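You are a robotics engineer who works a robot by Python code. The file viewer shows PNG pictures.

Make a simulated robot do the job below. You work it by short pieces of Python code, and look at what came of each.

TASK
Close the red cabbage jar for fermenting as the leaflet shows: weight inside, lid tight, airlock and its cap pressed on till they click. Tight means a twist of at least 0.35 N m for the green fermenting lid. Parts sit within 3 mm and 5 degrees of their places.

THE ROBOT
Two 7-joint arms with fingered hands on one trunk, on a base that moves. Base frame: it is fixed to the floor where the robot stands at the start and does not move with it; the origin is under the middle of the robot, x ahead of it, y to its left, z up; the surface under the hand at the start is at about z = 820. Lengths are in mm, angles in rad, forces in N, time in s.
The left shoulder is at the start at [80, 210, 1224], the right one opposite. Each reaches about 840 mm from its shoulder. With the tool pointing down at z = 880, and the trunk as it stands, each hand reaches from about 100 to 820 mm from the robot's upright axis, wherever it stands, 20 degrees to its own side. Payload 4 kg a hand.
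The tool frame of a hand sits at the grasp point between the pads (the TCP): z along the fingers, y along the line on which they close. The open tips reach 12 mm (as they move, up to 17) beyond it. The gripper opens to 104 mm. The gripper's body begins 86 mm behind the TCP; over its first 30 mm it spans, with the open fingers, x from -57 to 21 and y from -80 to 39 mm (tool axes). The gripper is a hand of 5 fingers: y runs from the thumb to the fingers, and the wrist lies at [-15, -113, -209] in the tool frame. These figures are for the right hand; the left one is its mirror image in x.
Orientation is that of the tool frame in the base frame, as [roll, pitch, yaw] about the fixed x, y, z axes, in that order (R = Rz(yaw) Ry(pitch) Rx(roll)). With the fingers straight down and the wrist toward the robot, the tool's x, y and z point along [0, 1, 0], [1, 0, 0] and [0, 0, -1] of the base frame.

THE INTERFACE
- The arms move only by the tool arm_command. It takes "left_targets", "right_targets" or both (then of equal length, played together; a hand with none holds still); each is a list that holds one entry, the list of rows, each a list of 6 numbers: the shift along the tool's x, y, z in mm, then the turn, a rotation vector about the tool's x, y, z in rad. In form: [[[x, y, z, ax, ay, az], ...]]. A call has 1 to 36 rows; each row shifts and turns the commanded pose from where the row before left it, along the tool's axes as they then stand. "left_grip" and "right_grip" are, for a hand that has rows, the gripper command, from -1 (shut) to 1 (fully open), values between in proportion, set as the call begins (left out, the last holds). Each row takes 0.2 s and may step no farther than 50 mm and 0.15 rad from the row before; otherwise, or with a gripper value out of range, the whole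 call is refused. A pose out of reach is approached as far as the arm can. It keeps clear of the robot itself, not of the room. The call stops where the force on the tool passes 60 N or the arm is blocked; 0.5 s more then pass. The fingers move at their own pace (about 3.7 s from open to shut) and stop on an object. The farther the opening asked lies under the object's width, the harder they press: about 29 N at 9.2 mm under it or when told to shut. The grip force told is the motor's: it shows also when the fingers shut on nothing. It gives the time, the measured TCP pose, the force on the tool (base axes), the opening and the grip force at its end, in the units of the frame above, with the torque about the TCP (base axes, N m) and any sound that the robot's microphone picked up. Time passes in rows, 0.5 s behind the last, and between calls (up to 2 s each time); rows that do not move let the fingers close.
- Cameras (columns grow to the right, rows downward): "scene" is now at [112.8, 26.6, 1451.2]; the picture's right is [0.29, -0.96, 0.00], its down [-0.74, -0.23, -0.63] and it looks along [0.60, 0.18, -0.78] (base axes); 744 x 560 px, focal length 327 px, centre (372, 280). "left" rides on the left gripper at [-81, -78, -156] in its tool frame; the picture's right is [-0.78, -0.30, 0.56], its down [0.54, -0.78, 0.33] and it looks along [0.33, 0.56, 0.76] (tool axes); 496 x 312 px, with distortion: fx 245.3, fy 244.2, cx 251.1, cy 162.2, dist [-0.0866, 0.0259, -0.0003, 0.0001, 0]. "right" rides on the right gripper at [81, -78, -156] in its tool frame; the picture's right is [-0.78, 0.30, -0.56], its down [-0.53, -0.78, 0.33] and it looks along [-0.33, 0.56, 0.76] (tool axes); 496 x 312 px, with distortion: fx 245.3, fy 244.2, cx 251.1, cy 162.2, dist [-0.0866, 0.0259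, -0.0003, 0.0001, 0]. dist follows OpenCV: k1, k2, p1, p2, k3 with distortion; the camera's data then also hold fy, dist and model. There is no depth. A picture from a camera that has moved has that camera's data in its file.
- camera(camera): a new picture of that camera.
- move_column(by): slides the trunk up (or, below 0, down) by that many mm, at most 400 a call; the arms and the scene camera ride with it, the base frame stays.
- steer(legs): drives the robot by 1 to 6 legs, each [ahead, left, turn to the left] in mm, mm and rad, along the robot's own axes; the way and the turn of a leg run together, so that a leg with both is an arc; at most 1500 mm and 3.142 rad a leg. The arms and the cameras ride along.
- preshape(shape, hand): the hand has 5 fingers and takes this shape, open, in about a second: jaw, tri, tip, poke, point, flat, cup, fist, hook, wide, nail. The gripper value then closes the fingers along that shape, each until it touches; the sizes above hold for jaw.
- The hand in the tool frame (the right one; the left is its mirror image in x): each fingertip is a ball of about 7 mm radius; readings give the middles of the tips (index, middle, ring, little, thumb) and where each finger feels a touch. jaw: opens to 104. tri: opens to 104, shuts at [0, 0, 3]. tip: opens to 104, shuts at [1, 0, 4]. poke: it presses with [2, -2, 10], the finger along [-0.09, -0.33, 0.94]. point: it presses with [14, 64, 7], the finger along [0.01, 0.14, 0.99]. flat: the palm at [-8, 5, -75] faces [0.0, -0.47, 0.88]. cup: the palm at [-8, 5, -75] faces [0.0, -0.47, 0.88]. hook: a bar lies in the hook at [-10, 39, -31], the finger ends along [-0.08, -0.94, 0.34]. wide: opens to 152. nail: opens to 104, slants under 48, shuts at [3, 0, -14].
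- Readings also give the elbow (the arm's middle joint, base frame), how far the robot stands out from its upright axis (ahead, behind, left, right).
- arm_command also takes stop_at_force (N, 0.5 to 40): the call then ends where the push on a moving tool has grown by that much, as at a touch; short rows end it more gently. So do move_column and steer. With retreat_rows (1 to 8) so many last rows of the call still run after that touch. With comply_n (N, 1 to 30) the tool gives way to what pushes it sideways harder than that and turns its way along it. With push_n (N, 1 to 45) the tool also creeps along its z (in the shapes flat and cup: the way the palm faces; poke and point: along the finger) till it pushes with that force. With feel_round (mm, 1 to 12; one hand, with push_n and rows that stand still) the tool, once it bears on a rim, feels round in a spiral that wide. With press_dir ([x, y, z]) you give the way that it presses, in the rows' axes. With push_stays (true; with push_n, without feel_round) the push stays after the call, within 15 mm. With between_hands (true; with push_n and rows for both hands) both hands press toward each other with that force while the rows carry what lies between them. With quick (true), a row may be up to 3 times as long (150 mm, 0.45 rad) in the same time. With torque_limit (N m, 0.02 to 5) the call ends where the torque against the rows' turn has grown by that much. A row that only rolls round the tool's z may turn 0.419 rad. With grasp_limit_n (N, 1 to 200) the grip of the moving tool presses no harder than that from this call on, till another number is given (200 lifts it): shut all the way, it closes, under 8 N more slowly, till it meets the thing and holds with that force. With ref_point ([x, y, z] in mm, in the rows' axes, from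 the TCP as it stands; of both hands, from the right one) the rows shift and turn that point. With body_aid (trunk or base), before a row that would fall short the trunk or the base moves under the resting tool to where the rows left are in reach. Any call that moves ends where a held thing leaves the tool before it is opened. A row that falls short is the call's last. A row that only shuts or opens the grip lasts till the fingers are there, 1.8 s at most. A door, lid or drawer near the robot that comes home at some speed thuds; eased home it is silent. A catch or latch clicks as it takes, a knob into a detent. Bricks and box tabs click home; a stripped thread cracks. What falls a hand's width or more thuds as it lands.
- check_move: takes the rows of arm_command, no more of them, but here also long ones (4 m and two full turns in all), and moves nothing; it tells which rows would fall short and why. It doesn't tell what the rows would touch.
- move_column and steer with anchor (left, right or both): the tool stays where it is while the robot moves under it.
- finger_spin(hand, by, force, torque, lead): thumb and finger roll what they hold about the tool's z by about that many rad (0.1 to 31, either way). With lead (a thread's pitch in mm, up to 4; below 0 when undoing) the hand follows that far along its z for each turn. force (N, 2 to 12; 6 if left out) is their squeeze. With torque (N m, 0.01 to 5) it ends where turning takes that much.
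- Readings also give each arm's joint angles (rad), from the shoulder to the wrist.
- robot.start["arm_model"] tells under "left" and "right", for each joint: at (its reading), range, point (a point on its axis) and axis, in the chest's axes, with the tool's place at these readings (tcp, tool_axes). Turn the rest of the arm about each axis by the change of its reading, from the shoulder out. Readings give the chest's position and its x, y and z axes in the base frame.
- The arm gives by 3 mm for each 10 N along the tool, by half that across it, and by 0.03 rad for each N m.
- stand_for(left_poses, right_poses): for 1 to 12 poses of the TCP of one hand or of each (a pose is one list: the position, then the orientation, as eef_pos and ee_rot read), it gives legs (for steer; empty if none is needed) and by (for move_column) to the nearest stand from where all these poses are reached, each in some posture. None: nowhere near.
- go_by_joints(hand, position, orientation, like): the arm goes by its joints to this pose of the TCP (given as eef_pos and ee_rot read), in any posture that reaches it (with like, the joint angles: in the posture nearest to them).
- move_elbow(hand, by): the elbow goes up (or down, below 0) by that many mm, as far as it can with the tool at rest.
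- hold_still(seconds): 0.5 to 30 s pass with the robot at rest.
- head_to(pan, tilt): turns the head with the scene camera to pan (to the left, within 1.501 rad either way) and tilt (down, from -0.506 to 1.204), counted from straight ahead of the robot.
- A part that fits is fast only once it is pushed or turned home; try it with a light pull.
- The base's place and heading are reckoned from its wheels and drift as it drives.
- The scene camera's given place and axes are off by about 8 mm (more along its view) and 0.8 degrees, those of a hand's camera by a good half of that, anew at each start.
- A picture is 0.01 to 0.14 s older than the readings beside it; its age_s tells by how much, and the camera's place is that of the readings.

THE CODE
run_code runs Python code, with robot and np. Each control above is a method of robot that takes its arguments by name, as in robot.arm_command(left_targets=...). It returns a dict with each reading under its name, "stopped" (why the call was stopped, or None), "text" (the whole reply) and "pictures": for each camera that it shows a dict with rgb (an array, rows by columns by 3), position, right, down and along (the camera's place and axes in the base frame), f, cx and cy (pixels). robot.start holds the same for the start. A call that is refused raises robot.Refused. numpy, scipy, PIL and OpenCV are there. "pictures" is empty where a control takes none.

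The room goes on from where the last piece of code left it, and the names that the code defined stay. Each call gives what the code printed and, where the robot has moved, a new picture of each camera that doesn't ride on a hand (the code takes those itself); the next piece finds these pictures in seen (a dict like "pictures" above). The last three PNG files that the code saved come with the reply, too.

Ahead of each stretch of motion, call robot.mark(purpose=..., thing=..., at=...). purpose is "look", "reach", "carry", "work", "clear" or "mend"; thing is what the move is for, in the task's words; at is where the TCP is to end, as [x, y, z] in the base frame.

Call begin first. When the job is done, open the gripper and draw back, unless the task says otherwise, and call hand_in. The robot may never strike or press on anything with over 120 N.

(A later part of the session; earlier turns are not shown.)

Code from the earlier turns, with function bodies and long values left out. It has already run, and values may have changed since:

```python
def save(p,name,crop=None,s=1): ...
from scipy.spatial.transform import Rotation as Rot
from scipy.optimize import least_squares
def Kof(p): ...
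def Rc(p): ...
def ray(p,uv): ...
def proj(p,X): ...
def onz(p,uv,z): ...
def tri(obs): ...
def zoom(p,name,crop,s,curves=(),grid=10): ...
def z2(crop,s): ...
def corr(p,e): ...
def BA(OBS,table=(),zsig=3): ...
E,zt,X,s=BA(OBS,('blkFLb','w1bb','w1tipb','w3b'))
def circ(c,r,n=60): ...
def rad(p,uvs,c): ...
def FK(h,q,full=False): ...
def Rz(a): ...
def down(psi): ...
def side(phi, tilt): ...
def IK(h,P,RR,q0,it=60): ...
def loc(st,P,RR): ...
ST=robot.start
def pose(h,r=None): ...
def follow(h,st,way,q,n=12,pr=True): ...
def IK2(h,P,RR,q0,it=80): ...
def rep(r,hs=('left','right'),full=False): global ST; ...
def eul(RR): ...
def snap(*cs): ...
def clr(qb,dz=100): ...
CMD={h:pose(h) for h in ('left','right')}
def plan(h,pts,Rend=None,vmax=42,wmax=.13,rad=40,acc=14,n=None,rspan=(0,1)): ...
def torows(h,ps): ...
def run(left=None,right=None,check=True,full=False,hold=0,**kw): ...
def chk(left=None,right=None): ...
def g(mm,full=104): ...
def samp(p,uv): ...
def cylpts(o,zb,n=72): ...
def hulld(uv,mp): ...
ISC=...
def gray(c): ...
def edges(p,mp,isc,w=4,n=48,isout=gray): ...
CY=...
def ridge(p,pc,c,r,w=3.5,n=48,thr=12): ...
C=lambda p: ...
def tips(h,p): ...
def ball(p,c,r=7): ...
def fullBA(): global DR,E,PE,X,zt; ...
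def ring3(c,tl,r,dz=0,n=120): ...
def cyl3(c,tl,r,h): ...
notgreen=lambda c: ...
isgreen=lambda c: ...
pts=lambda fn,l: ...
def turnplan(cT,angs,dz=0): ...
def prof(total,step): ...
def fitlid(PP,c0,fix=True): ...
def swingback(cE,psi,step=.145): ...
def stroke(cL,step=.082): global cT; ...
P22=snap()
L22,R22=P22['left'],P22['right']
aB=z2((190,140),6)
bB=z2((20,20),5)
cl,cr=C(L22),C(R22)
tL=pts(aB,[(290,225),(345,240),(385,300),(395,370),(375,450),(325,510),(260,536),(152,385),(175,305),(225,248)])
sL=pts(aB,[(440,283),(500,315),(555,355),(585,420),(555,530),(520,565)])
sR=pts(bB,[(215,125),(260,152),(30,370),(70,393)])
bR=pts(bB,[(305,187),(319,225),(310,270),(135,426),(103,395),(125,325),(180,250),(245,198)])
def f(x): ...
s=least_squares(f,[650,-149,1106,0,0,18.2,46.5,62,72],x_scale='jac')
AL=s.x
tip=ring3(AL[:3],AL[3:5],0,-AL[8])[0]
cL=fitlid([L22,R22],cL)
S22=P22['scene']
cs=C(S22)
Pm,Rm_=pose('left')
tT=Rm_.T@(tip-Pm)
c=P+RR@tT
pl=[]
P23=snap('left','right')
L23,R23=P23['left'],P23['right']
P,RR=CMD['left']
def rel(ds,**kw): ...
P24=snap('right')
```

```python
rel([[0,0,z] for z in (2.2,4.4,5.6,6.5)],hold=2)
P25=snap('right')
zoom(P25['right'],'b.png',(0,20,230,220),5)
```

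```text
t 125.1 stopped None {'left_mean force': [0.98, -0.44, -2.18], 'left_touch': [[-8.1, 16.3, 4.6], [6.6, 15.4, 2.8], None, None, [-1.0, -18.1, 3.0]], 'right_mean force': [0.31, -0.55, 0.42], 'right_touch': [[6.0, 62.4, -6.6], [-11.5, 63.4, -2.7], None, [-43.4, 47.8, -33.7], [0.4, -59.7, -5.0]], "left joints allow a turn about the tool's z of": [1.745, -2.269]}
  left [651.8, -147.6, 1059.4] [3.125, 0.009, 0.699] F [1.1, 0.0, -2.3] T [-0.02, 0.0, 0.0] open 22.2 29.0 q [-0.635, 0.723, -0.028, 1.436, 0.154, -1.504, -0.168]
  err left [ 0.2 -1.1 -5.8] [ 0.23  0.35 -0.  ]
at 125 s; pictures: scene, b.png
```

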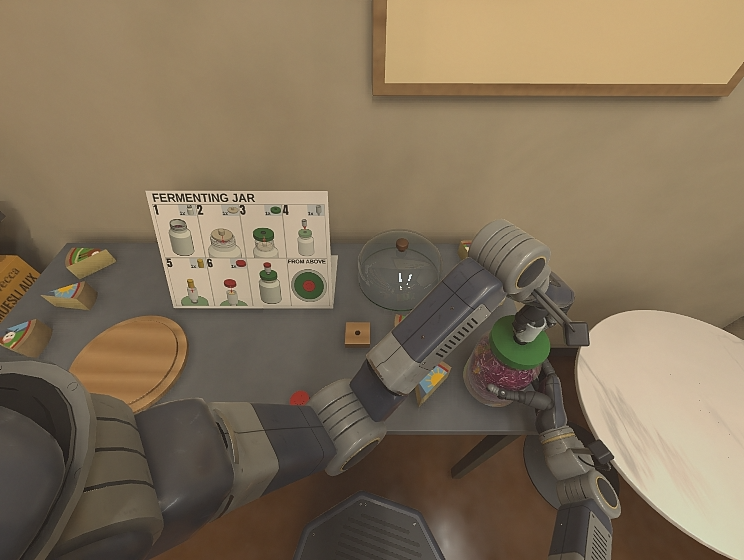

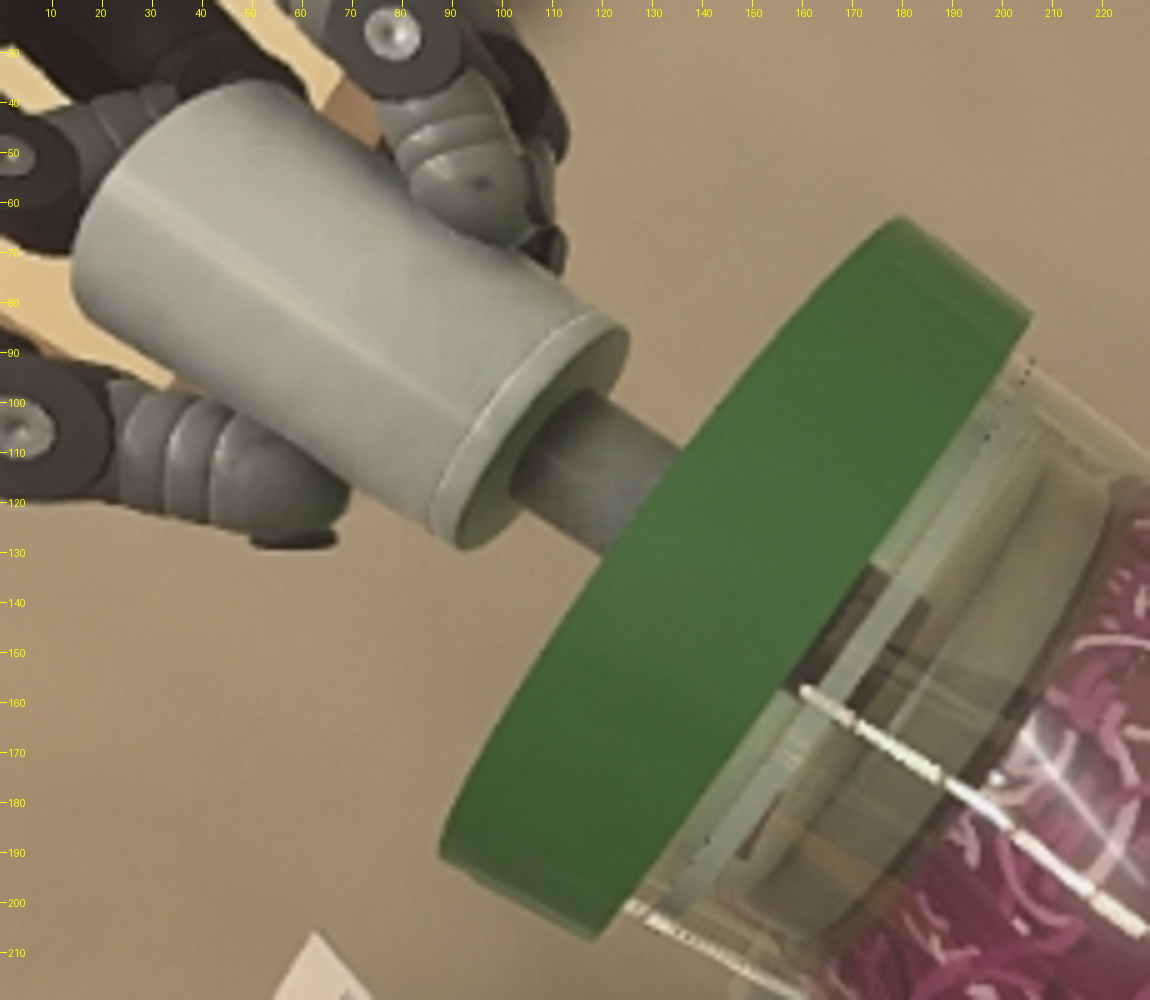

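```python
P,RR=CMD['left']
robot.mark(purpose='clear',thing='airlock',at=(P+[0,0,60]).tolist())
rel([[0,0,-1.2]],left_grip=g(52),hold=5)
assert ST['left_opening']>44
CMD['left']=pose('left');P,RR=CMD['left']
Rf=down(-25);F_=CY['fl'][:2]
robot.mark(purpose='reach',thing='yellow float of the airlock',at=[F_[0],F_[1],848])
pl=plan('left',[P+[0,0,70],[F_[0]+20,F_[1]-10,1080],np.r_[F_,885]],Rf,rad=35,acc=10,rspan=(.12,.95))
chk(pl);run(pl)
P26=snap();L26=P26['left']
e=edges(L26,proj(C(L26),cylpts(CY['fl'],zt)),ISC['fl'],w=5,isout=lambda c:c[0]<c[2]*1.4)
s=least_squares(lambda x:hulld(e,proj(C(L26),cylpts([x[0],x[1],x[2],x[3]],zt)))-.4,CY['fl'],loss='soft_l1');print(s.x,len(e))
zoom(L26,'a.png',(190,130,370,300),6,[proj(C(L26),cylpts(CY['fl'],zt))[::3]])
```

```text
t 126.8 stopped None {'left_mean force': [0.14, -0.05, -0.06], 'right_mean force': [0.19, -0.16, 0.21], 'right_touch': [[6.3, 61.7, -6.9], [-11.3, 62.6, -2.5], None, [-43.9, 47.6, -34.0], [-0.4, -59.7, -4.7]], "left joints allow a turn about the tool's z of": [1.745, -2.269]}
  left [652.6, -147.1, 1061.0] [3.124, 0.006, 0.697] F [0.8, 0.1, 1.0] T [0.0, 0.0, 0.0] open 52.6 0.0 q [-0.635, 0.724, -0.028, 1.436, 0.155, -1.506, -0.169]
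  err left [0.8 0.5 2.8] [ 0.07 -0.17 -0.11]
every row is in reach
left fingertips at the last pose, as now bent (base frame): [[546.0, 104.0, 880.0], [552.0, 119.0, 881.0], [523.0, 151.0, 940.0], [527.0, 163.0, 947.0], [487.0, 141.0, 881.0]]
t 131.3 stopped None {'right_touch': [[6.2, 63.1, -5.3], [-10.9, 63.5, -1.5], None, [-43.9, 47.8, -35.0], [-0.2, -58.1, -3.5]], "left joints allow a turn about the tool's z of": [1.571, -1.745]}
  left [517.7, 126.9, 882.1] [-3.135, 0.003, 1.132] F [-0.3, -0.2, -0.4] T [0.02, 0.0, 0.02] open 52.6 0.1 q [-0.323, -0.368, 0.14, 2.007, 0.223, -1.021, -0.286]
  err left [-1.79 -0.29 -2.9 ] [ 0.    0.41 -0.14]
[520.32 127.13 851.44  10.77] 48
at 131 s; pictures: scene, a.png
```

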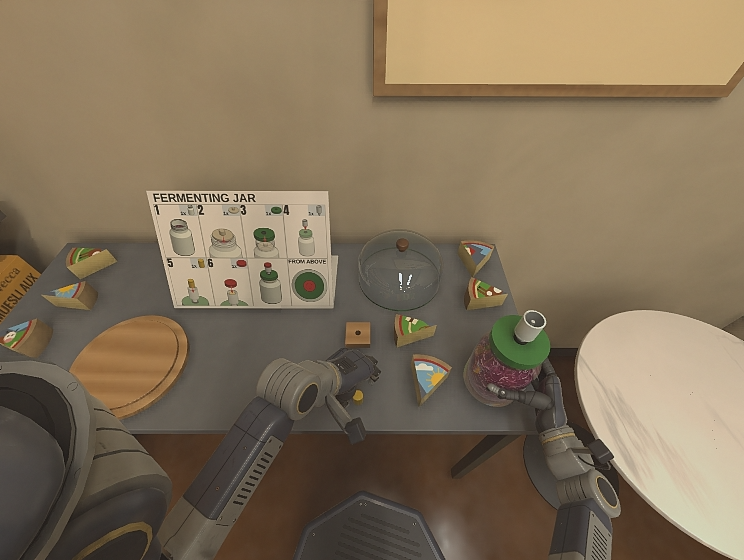

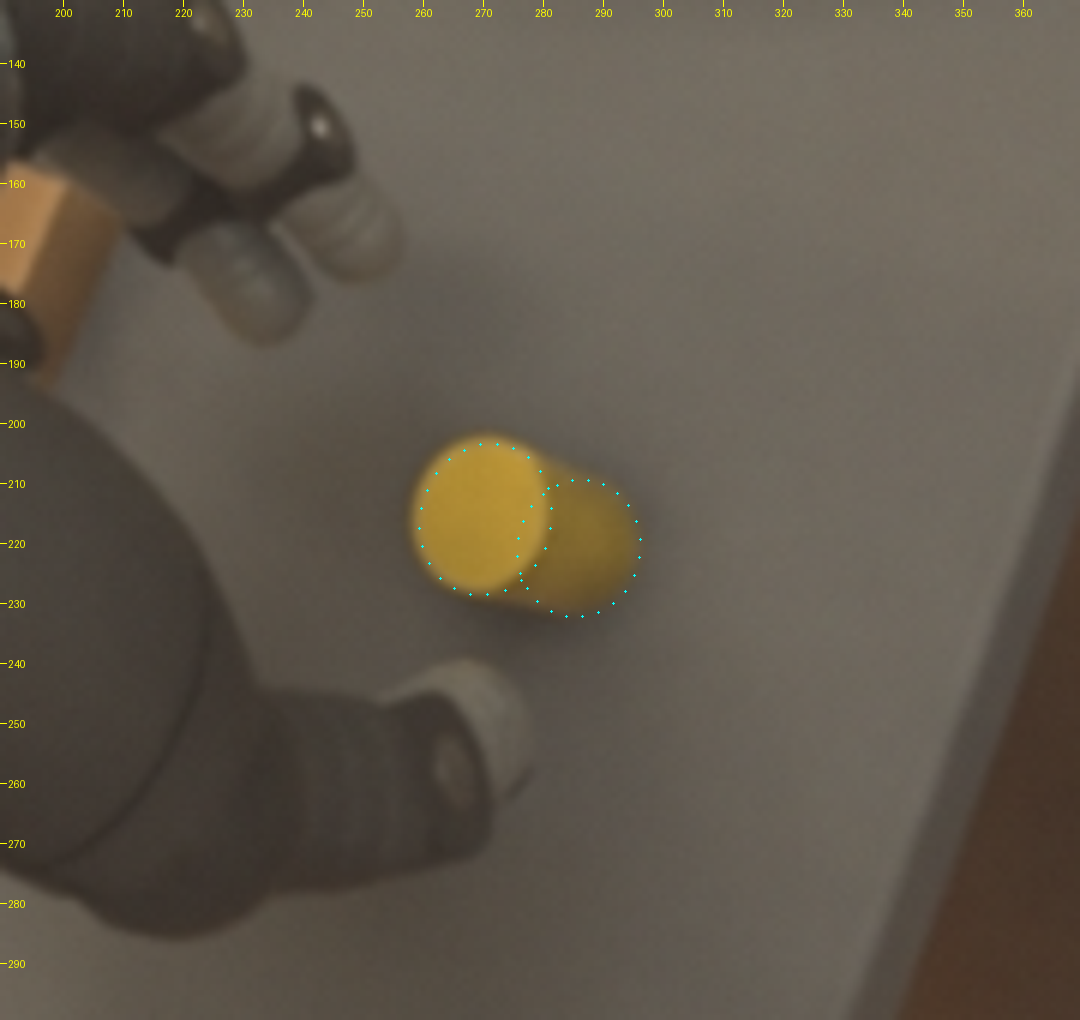

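```python
tg=np.array([520.0,127.2,849.0])
run(plan('left',[tg+[0,0,16],tg],Rf,vmax=9,acc=5,rad=8),left_grip=g(36))
run([],left_grip=-1,grasp_limit_n=8,hold=1)
print(ST['left_fingertips'])
P27=snap('left');L27=P27['left']
zoom(L27,'a.png',(190,130,340,280),7,[proj(C(L27),cylpts([520.2,127.1,851.2,10.6],zt))[::3]])
```

```text
t 133.1 stopped None {'right_touch': [[5.9, 62.9, -6.2], [-11.2, 63.7, -2.4], None, [-44.5, 48.1, -33.9], [-0.4, -59.1, -4.2]], "left joints allow a turn about the tool's z of": [1.745, -1.92]}
  left [521.1, 126.3, 850.4] [3.133, -0.002, 1.135] F [0.1, -0.3, 0.0] T [0.01, 0.01, -0.03] open 35.6 0.0 q [-0.323, -0.379, 0.133, 1.901, 0.232, -0.892, -0.307]
  err left [ 1.1 -0.9  1.4] [-0.1  -0.49  0.03]
t 134.8 stopped None {'left_mean force': [0.14, 0.02, 0.24], 'left_touch': [[-6.8, 7.0, 3.8], [6.1, 7.7, 3.2], None, None, [0.5, -11.5, 3.3]], 'right_mean force': [0.74, -1.49, -0.11], 'right_touch': [[5.7, 62.7, -6.3], [-10.8, 63.2, -1.4], None, [-43.7, 47.6, -34.1], [0.1, -58.8, -3.0]], "left joints allow a turn about the tool's z of": [1.745, -1.92]}
  left [521.1, 126.2, 850.6] [3.133, -0.002, 1.135] F [0.0, -0.2, 0.9] T [0.0, -0.05, 0.0] open 11.8 7.3 q [-0.323, -0.379, 0.133, 1.902, 0.232, -0.894, -0.307]
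  err left [ 0.66 -0.64  1.04] [-0.06 -0.3   0.02]
[[-9.9, 11.1, 4.6], [7.6, 10.8, 4.1], [25.5, -6.7, -59.9], [37.0, -7.4, -66.2], [1.2, -17.3, 3.3]]
at 135 s; pictures: scene, a.png
```

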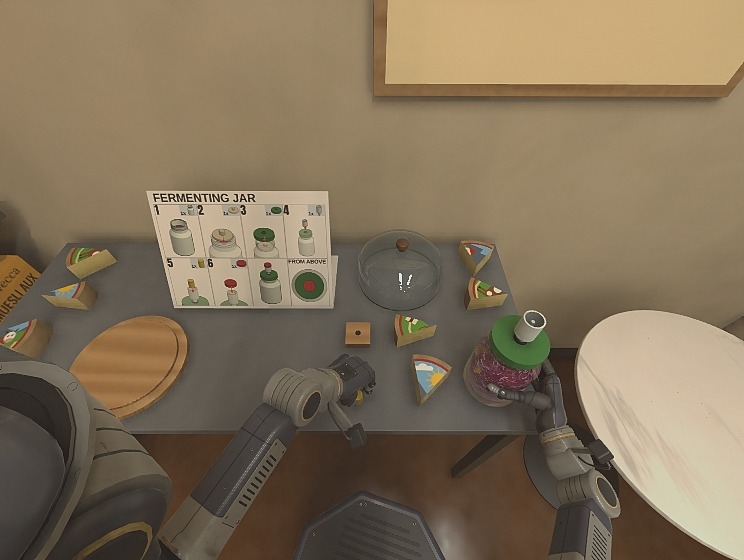

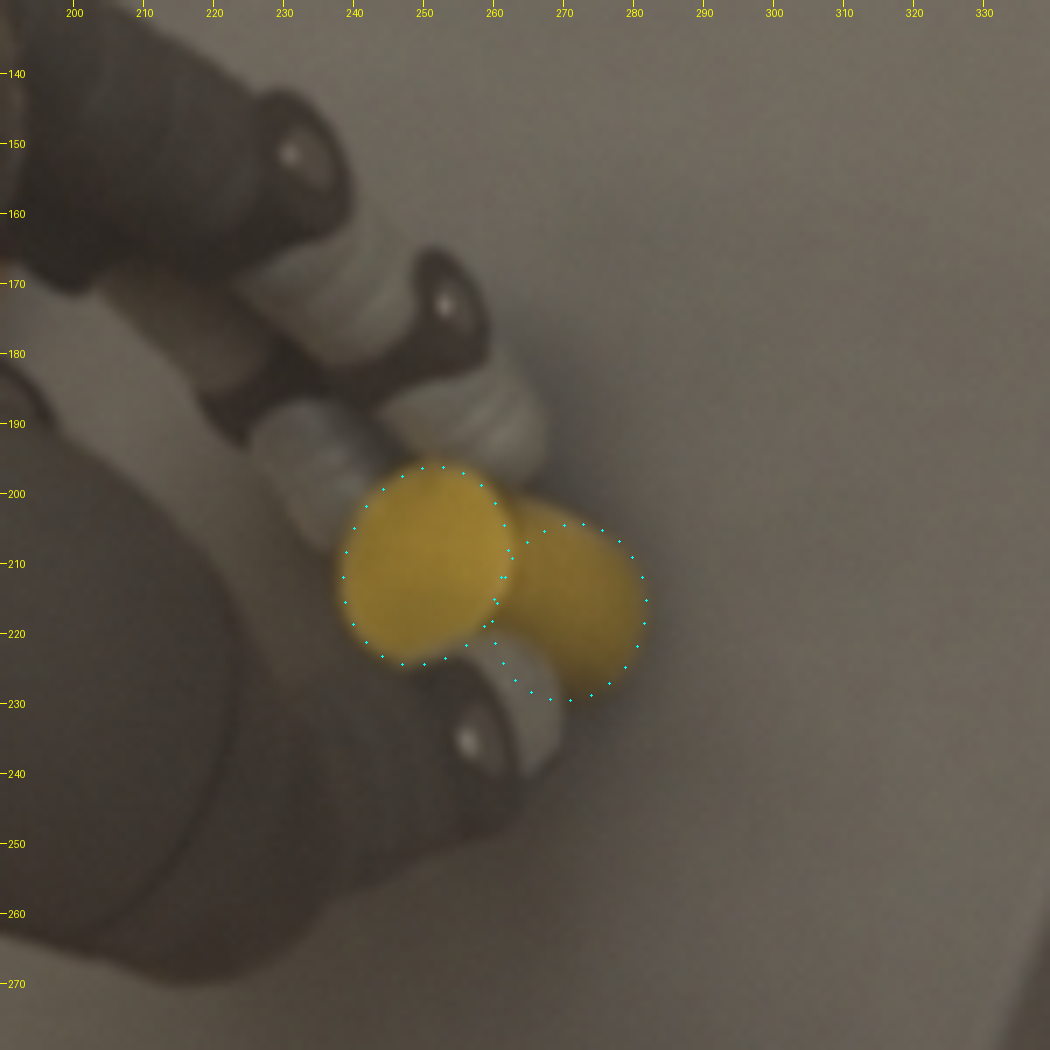

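```python
P,RR=CMD['left'];Rj=down(-50)
tg=np.r_[650,-148.2,1118]-Rj@[0,-1.5,0]
pl=plan('left',[P+[0,0,130],[590,0,1150],[tg[0],tg[1],1150],tg],Rj,vmax=38,rad=60,acc=9,rspan=(.08,.9))
robot.mark(purpose='carry',thing='yellow float of the airlock',at=[tg[0],tg[1],1093])
run(pl,hold=1)
P28=snap();L28,R28=P28['left'],P28['right']
zoom(L28,'a.png',(200,150,340,280),7);zoom(R28,'b.png',(0,0,160,150),6)
```

```text
t 139.5 stopped None {'left_touch': [[-6.0, 7.1, 3.7], [6.2, 8.5, 3.0], None, None, [0.4, -11.6, 3.2]], 'right_touch': [[5.8, 62.3, -6.0], [-11.1, 63.3, -2.7], None, [-43.5, 48.8, -33.6], [0.2, -57.8, -3.8]], "left joints allow a turn about the tool's z of": [1.745, -2.269]}
  left [651.3, -150.1, 1118.2] [3.139, -0.003, 0.698] F [0.0, 0.2, -0.5] T [-0.01, 0.02, 0.01] open 11.8 7.9 q [-0.623, 0.862, -0.063, 1.436, 0.162, -1.653, -0.127]
  err left [ 0.34 -0.75  0.2 ] [-0.   -0.23 -0.01]
at 140 s; pictures: scene, a.png, b.png
```

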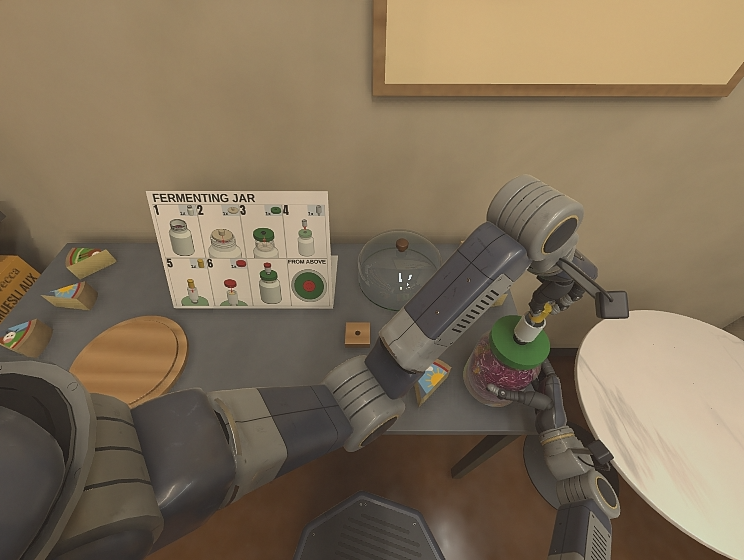

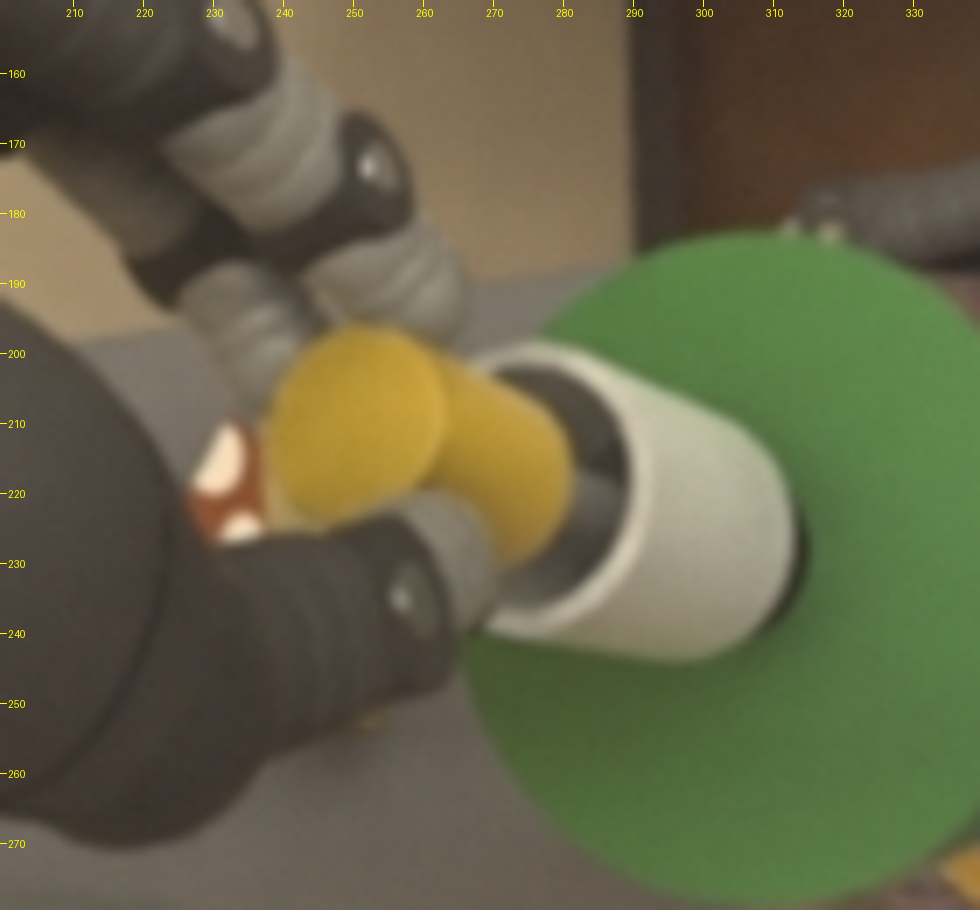

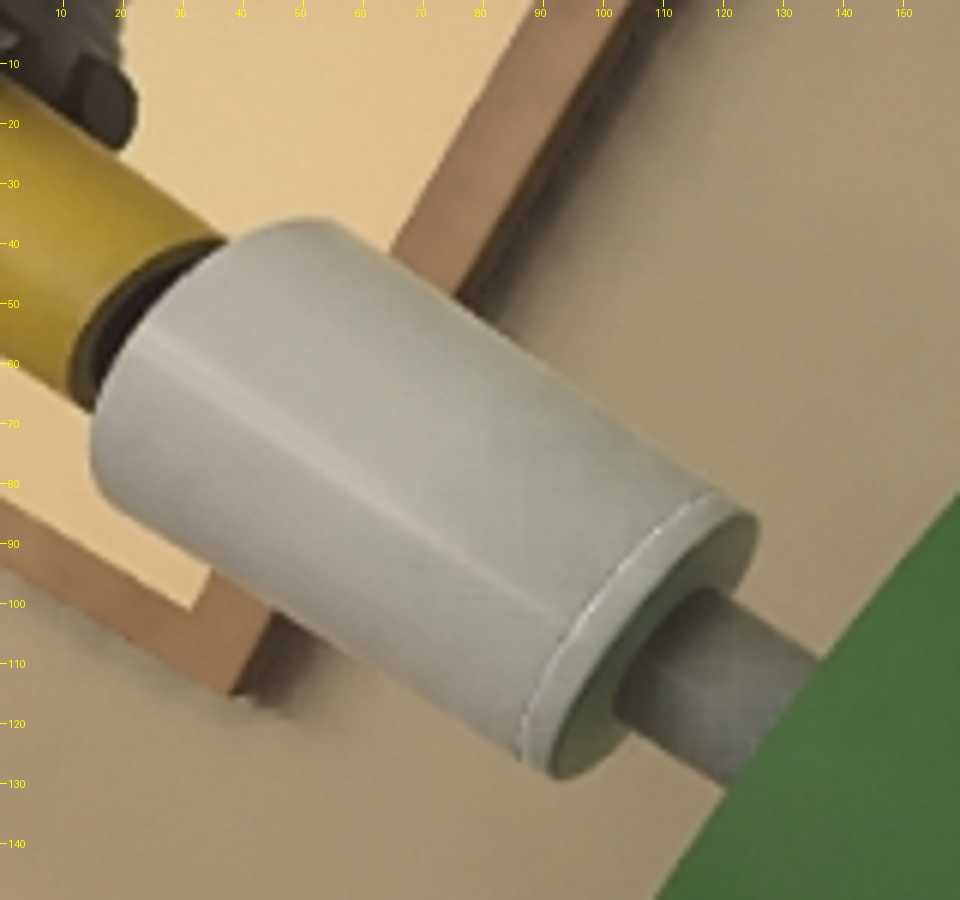

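```python
aC=z2((200,150),7);bC=z2((0,0),6);cl,cr=C(L28),C(R28)
def fitcyl(obs,x0,r,h,sr=.3,sh=.5,st=10):
    def f(x):
        c,tl=x[:3],x[3:5];o=[]
        for cam,kind,e in obs:
            m={'t':lambda:ring3(c,tl,x[5]),'b':lambda:ring3(c,tl,x[5],-x[6]),'s':lambda:cyl3(c,tl,x[5],x[6])}[kind]()
            o.append(hulld(e,proj(cam,m))/.5)
        return np.concatenate(o+[[(x[5]-r)/sr,(x[6]-h)/sh],np.degrees(tl)/st])
    s=least_squares(f,np.r_[x0,0,0,r,h],x_scale='jac');x=s.x
    print('top',x[:3],'bottom',ring3(x[:3],x[3:5],0,-x[6])[0],'tilt',np.degrees(x[3:5]),'r,h',x[5:],'res',round(s.fun.std()*.5,2));return x
airR=lambda cr:[(cr,'t',pts(bC,[(310,217),(260,226),(200,265),(140,330),(100,400),(90,460),(110,502)])),(cr,'s',pts(bC,[(420,275),(560,377),(680,467),(170,542),(330,643),(470,728)])),(cr,'b',pts(bC,[(759,530),(745,572),(565,780),(552,750),(580,680),(650,585),(720,519)]))]
xa=fitcyl([(cl,'t',pts(aC,[(480,353),(535,341),(590,357),(635,410),(650,480),(632,560),(585,617),(530,636)])),(cl,'s',pts(aC,[(670,395),(740,428),(780,478),(793,540),(770,610),(700,660),(610,650)]))]+airR(cr),[650,-148,1080],18,46.4)
xf=fitcyl([(cl,'t',pts(aC,[(370,324),(425,345),(446,405),(425,475),(330,524),(280,495),(265,440),(300,360)])),(cl,'s',pts(aC,[(480,368),(535,400),(570,460),(555,530),(510,567)])),(cr,'s',pts(bC,[(20,85),(130,162),(210,227),(10,362),(60,393)])),(cr,'b',pts(bC,[(200,237),(150,257),(100,305),(68,370)]))],[650,-148,1118],10.6,30.3)
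```

```text
top [ 651.31 -147.67 1080.4 ] bottom [ 651.1  -147.42 1034.43] tilt [0.31 0.26] r,h [17.87 45.98] res 0.7
top [ 649.71 -149.44 1119.77] bottom [ 651.27 -146.8  1088.43] tilt [ 4.8  -2.85] r,h [10.91 31.49] res 0.59
at 140 s; pictures: none, as the robot has not moved
```

```python
Pm,Rm_=pose('left');mid=ring3(xf[:3],xf[3:5],0,-20)[0];fT=Rm_.T@(mid-Pm)
P,RR=CMD['left'];c=P+RR@fT;d=np.r_[xa[:2]-mid[:2],0];print(d);pl=[]
for t,z in [(.4,2),(.8,5),(1,9),(1,13),(1,17),(1,20),(1,22.5),(1,24)]:
    r=Rot.from_rotvec(-t*.5*np.r_[xf[3:5],0]).as_matrix()@RR
    pl.append((c+t*d-[0,0,z]-r@fT,r))
run(pl,stop_at_force=2.5)
P29=snap();L29,R29=P29['left'],P29['right']
zoom(L29,'a.png',(200,150,340,280),7);zoom(R29,'b.png',(0,0,160,150),6,[proj(C(R29),[np.r_[xa[:2],z] for z in range(1020,1110,2)])])
zoom(P29['scene'],'c.png',(505,290,565,350),14)
```

```text
[0.61 0.1  0.  ]
t 141.4 stopped None {'left_touch': [[-5.9, 6.8, 3.3], [6.1, 7.7, 3.1], None, None, [1.0, -12.4, 2.2]], 'right_touch': [[6.0, 63.1, -6.4], [-10.7, 63.2, 0.1], None, [-43.8, 47.3, -35.5], [-0.2, -58.5, -4.7]], "left joints allow a turn about the tool's z of": [1.745, -2.269]}
  left [652.9, -147.6, 1093.3] [3.128, 0.048, 0.696] F [-0.4, 0.0, 0.2] T [-0.03, 0.02, 0.02] open 13.6 8.1 q [-0.611, 0.805, -0.037, 1.428, 0.202, -1.588, -0.143]
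  err left [ 0.74  1.18 -0.84] [ 0.04  0.27 -0.11]
at 141 s; pictures: scene, a.png, b.png, c.png
```

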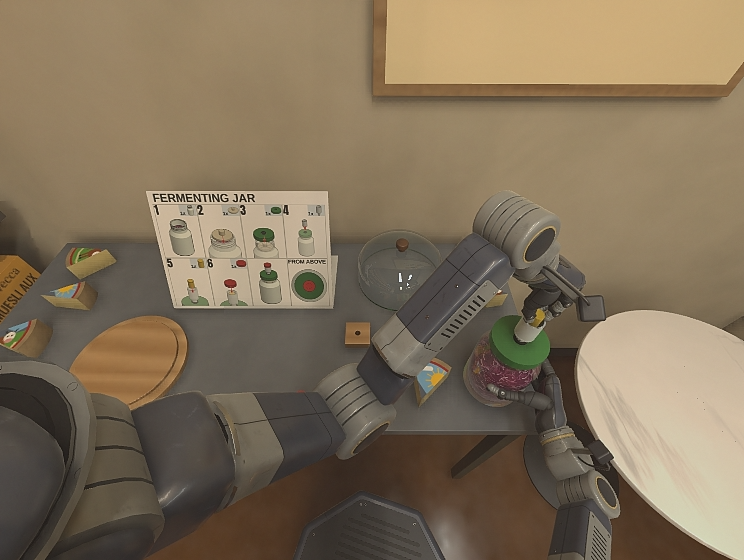

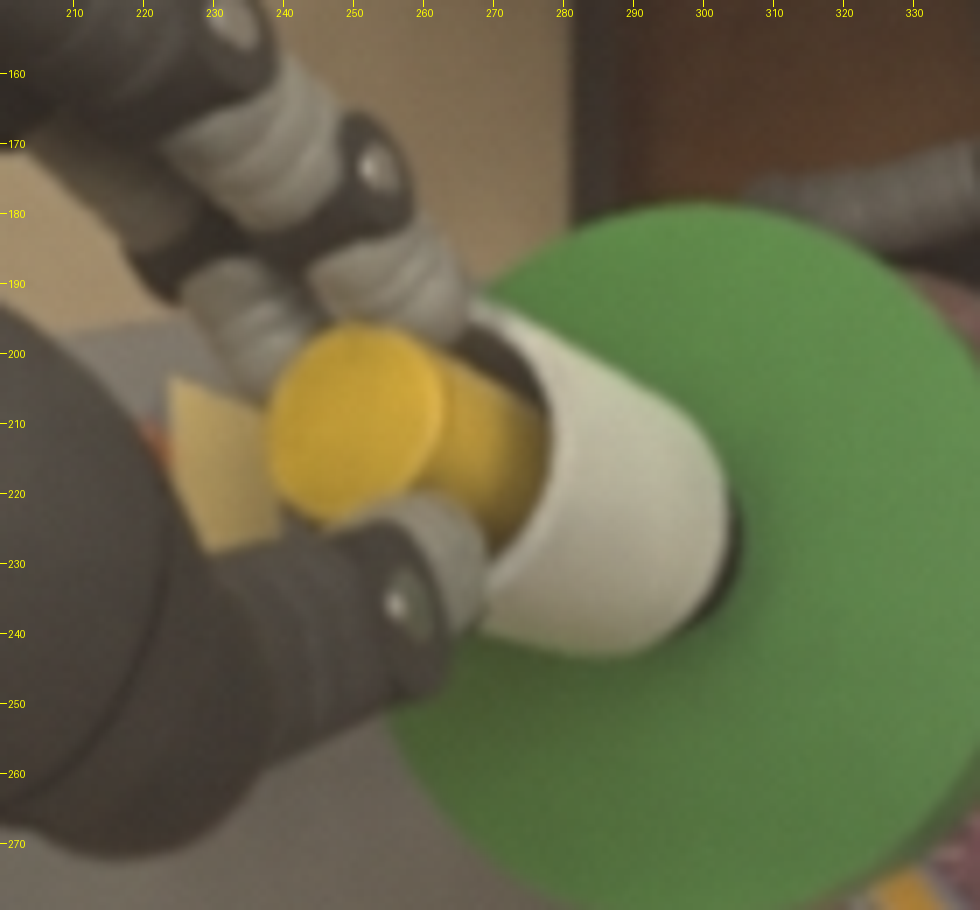

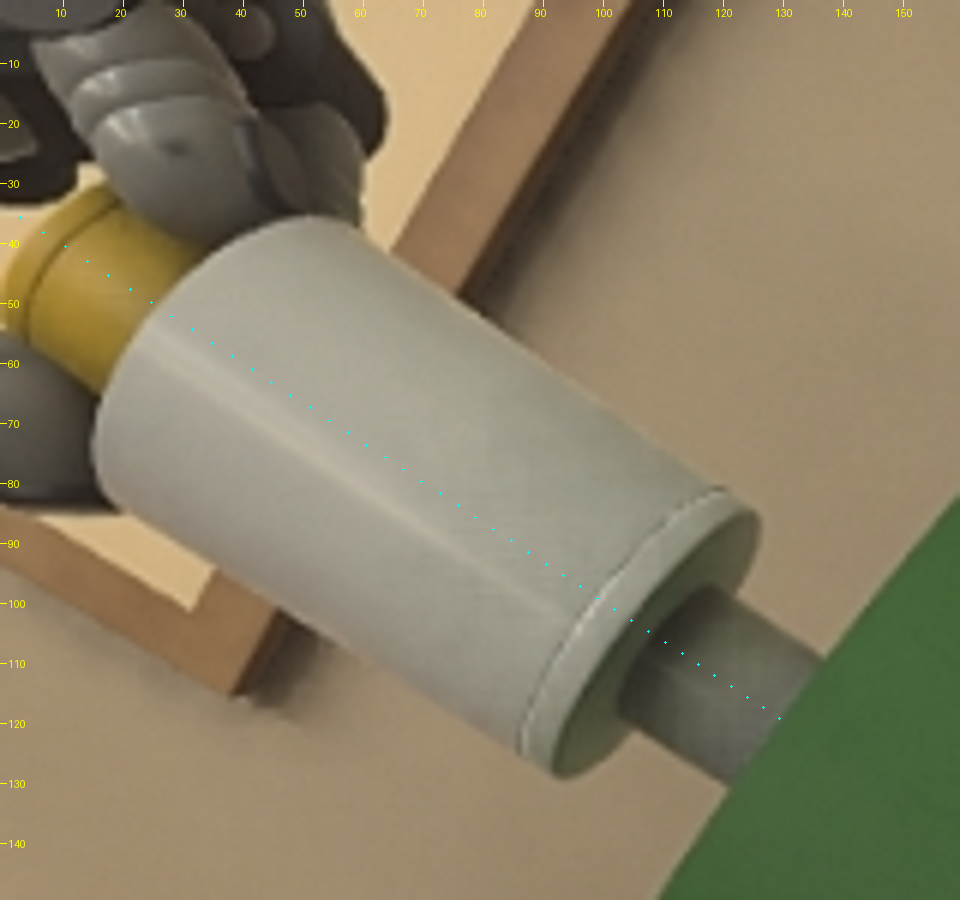

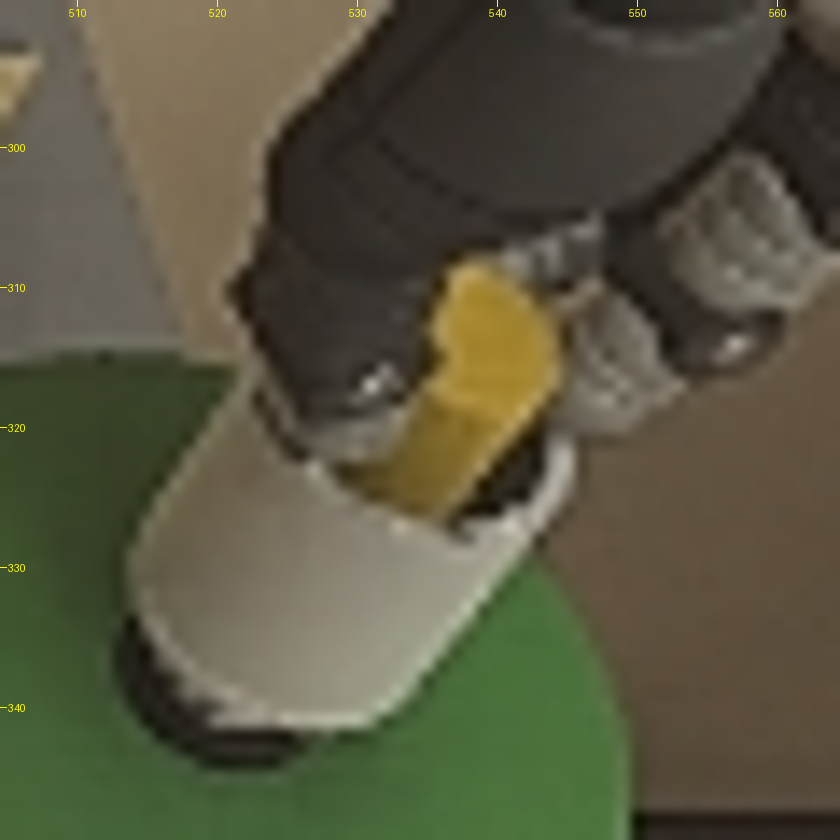

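```python
cl,cr,cs=C(L29),C(R29),C(P29['scene']);cD=z2((505,290),14)
sh=lambda o,d:[(c,k,e+d) for c,k,e in o]
xa2=fitcyl([(cl,'t',pts(aC,[(485,300),(545,350),(572,430),(555,520),(500,590)])),(cl,'s',pts(aC,[(570,342),(660,395),(710,450),(728,520),(705,598),(640,652),(560,651),(490,635)]))]+sh(airR(cr),[.4,-.25]),[650,-148,1080],18,46.4)
xf2=fitcyl([(cl,'t',pts(aC,[(368,321),(422,342),(444,402),(423,472),(330,523),(280,493),(265,438),(299,358)])),(cl,'s',pts(aC,[(478,366),(525,393)])),(cr,'t',pts(bC,[(100,184),(65,199),(25,240),(3,290),(6,325)])),(cr,'s',pts(bC,[(195,243),(85,383)]))],[650,-148,1094],10.8,30.8,st=3)
print(xf2[:3]-xa2[:3],ring3(xf2[:3],xf2[3:5],0,-15)[0]-xa2[:3])
```

```text
top [ 650.82 -147.41 1080.15] bottom [ 650.39 -147.61 1034.25] tilt [-0.24  0.55] r,h [17.91 45.9 ] res 0.34
top [ 650.84 -146.76 1095.36] bottom [ 653.35 -148.42 1064.68] tilt [-3.09 -4.66] r,h [10.18 30.82] res 1.17
[ 0.02  0.66 15.21] [ 1.24 -0.15  0.28]
at 141 s; pictures: none, as the robot has not moved
```

```python
P,RR=CMD['left']
robot.mark(purpose='clear',thing='yellow float of the airlock',at=(P+[0,0,40]).tolist())
r=run([],left_grip=g(34),hold=1);print(r.get('heard'))
P30=snap();L30=P30['left']
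zoom(L30,'a.png',(200,150,340,280),7)
zoom(P30['scene'],'c.png',(505,290,565,350),14)
```

```text
t 142.9 stopped None {'left_mean force': [0.03, -0.05, -0.11], 'right_mean force': [-0.83, 0.71, -0.07], 'right_touch': [[5.9, 62.7, -5.7], [-10.5, 62.3, -1.0], None, [-44.5, 47.9, -35.0], [-0.2, -58.5, -3.9]], "left joints allow a turn about the tool's z of": [1.745, -2.269]}
  left [652.8, -147.3, 1093.4] [3.128, 0.048, 0.696] F [-0.4, 0.1, 0.1] T [0.02, -0.03, -0.01] open 34.5 0.1 q [-0.611, 0.805, -0.035, 1.429, 0.202, -1.59, -0.143]
  err left [ 0.34  1.01 -0.4 ] [ 0.02  0.16 -0.07]
None
at 143 s; pictures: scene, a.png, c.png
```

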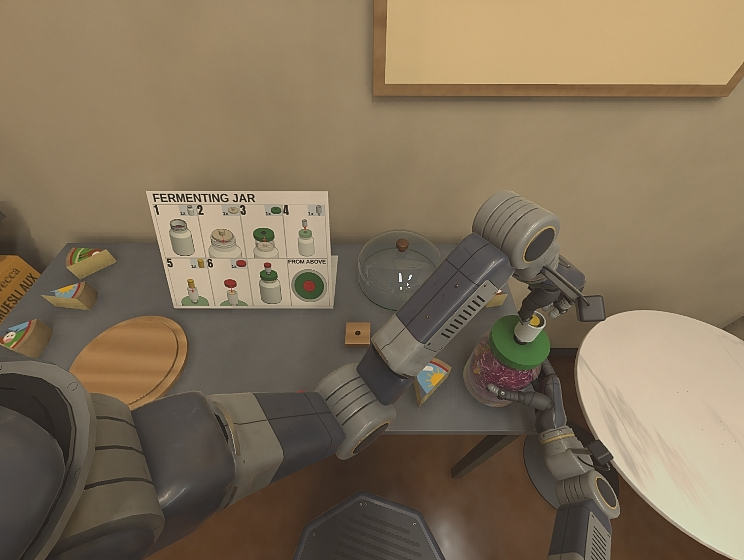

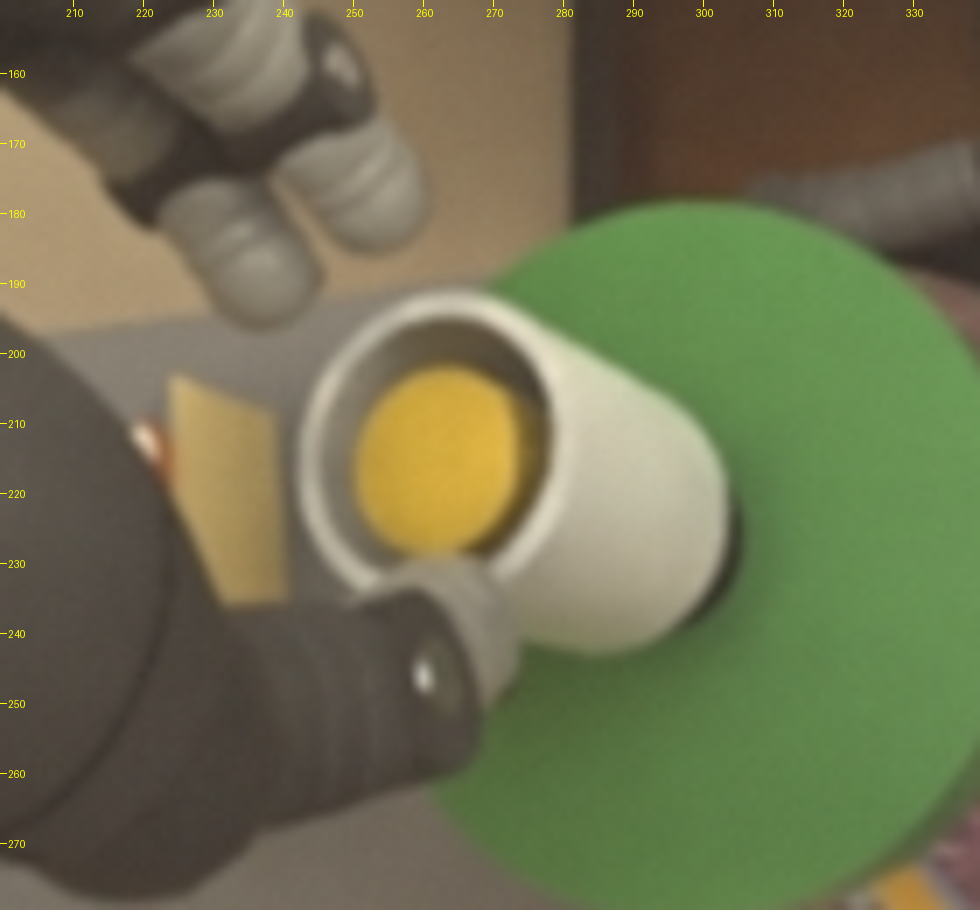

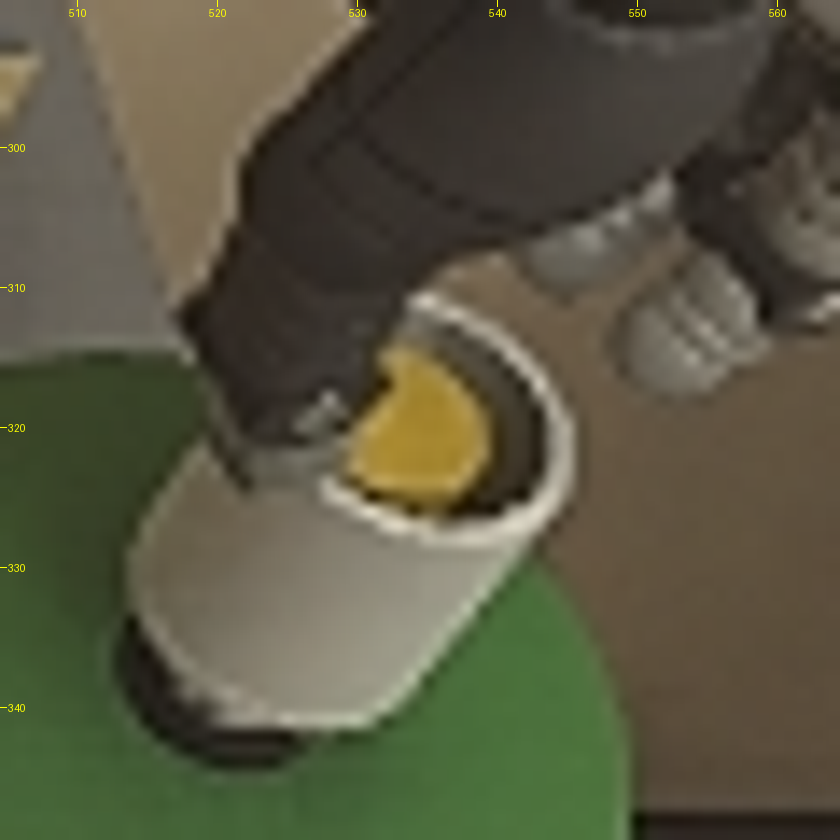

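```python
cl,cs=C(L30),C(P30['scene'])
rimL=pts(aC,[(450,290),(510,308),(555,365),(571,440),(553,520),(505,583),(355,590),(315,540),(298,460),(315,385),(370,318)])
flL=pts(aC,[(445,366),(490,381),(516,425),(517,475),(490,528),(450,553),(395,548),(362,510),(356,455),(385,395)])
rimS=pts(cD,[(420,294),(490,322),(550,385),(575,455),(555,515),(480,546),(400,537),(330,502)])
flS=pts(cD,[(400,346),(445,372),(480,415),(489,455),(470,490),(420,501),(360,483)])
def cen(cam,e,z,r):
    s=least_squares(lambda x:np.r_[hulld(e,proj(cam,circ([x[0],x[1],z],x[2],120))),(x[2]-r)*2],[650,-148,r]);return s.x
a,b=cen(cl,rimL,1080.2,18),cen(cs,rimS,1080.2,18);print(a,b)
for dz in (0,2,4,6): print(dz,cen(cl,flL,1080.2-dz,10.9)-[a[0],a[1],0],cen(cs,flS,1080.2-dz,10.9)-[b[0],b[1],0])
fitcyl([(cl,'t',flL),(cs,'t',flS)],[650,-147,1077],10.9,30);fitcyl([(cl,'t',rimL),(cs,'t',rimS)],[650,-147,1080],18,46);
```

```text
[ 650.87 -147.61   17.94] [ 649.35 -147.23   18.03]
0 [-1.3   1.26 10.71] [-1.72  2.53 10.91]
2 [-0.07  1.14 10.81] [-0.2   1.74 10.91]
4 [ 1.16  1.02 10.91] [ 1.32  0.94 10.92]
6 [ 2.39  0.91 11.01] [ 2.83  0.15 10.93]
top [ 653.39 -146.78 1073.78] bottom [ 653.06 -146.34 1043.79] tilt [0.85 0.62] r,h [11.1 30. ] res 0.23
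top [ 652.73 -147.78 1076.99] bottom [ 652.29 -149.66 1031.03] tilt [-2.34  0.55] r,h [18.31 46.  ] res 0.31
at 143 s; pictures: none, as the robot has not moved
```

```python
P,RR=CMD['left'];Rc_=down(-20);K_=CY['cap'][:2]
robot.mark(purpose='reach',thing='airlock cap',at=[K_[0],K_[1],833])
pl=plan('left',[P+[0,0,40],[K_[0]+20,K_[1]-20,1060],np.r_[K_,865]],Rc_,rad=30,acc=10,rspan=(.08,.95))
chk(pl);run(pl,left_grip=g(58))
P31=snap();L31=P31['left']
e=edges(L31,proj(C(L31),cylpts(CY['cap'],zt)),ISC['cap'],w=5,isout=lambda c:c[0]<c[2]*1.4)
s=least_squares(lambda x:hulld(e,proj(C(L31),cylpts([x[0],x[1],x[2],x[3]],zt)))-.4,CY['cap'],loss='soft_l1');print(s.x,len(e))
zoom(L31,'a.png',(210,140,350,280),7,[proj(C(L31),cylpts(s.x,zt))[::3]])
zoom(P31['scene'],'c.png',(505,290,565,350),14)
```

```text
every row is in reach
left fingertips at the last pose, as now bent (base frame): [[499.0, 229.0, 862.0], [505.0, 245.0, 862.0], [481.0, 271.0, 924.0], [484.0, 283.0, 928.0], [456.0, 254.0, 863.0]]
t 148.0 stopped None {'right_touch': [[6.5, 62.8, -7.0], [-10.9, 64.1, -1.1], None, [-44.4, 48.3, -33.8], [-0.7, -57.7, -3.6]], "left joints allow a turn about the tool's z of": [1.222, -0.349]}
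  left [478.8, 246.2, 866.1] [3.14, -0.007, 1.221] F [-1.0, 0.5, -0.7] T [-0.01, 0.01, -0.04] open 56.0 0.0 q [0.262, -0.468, 0.211, 1.998, 0.599, -1.108, -0.935]
  err left [-1.33  0.25  1.1 ] [ 0.35 -0.22 -0.04]
[480.61 245.88 832.71  20.61] 48
at 148 s; pictures: scene, a.png, c.png
```

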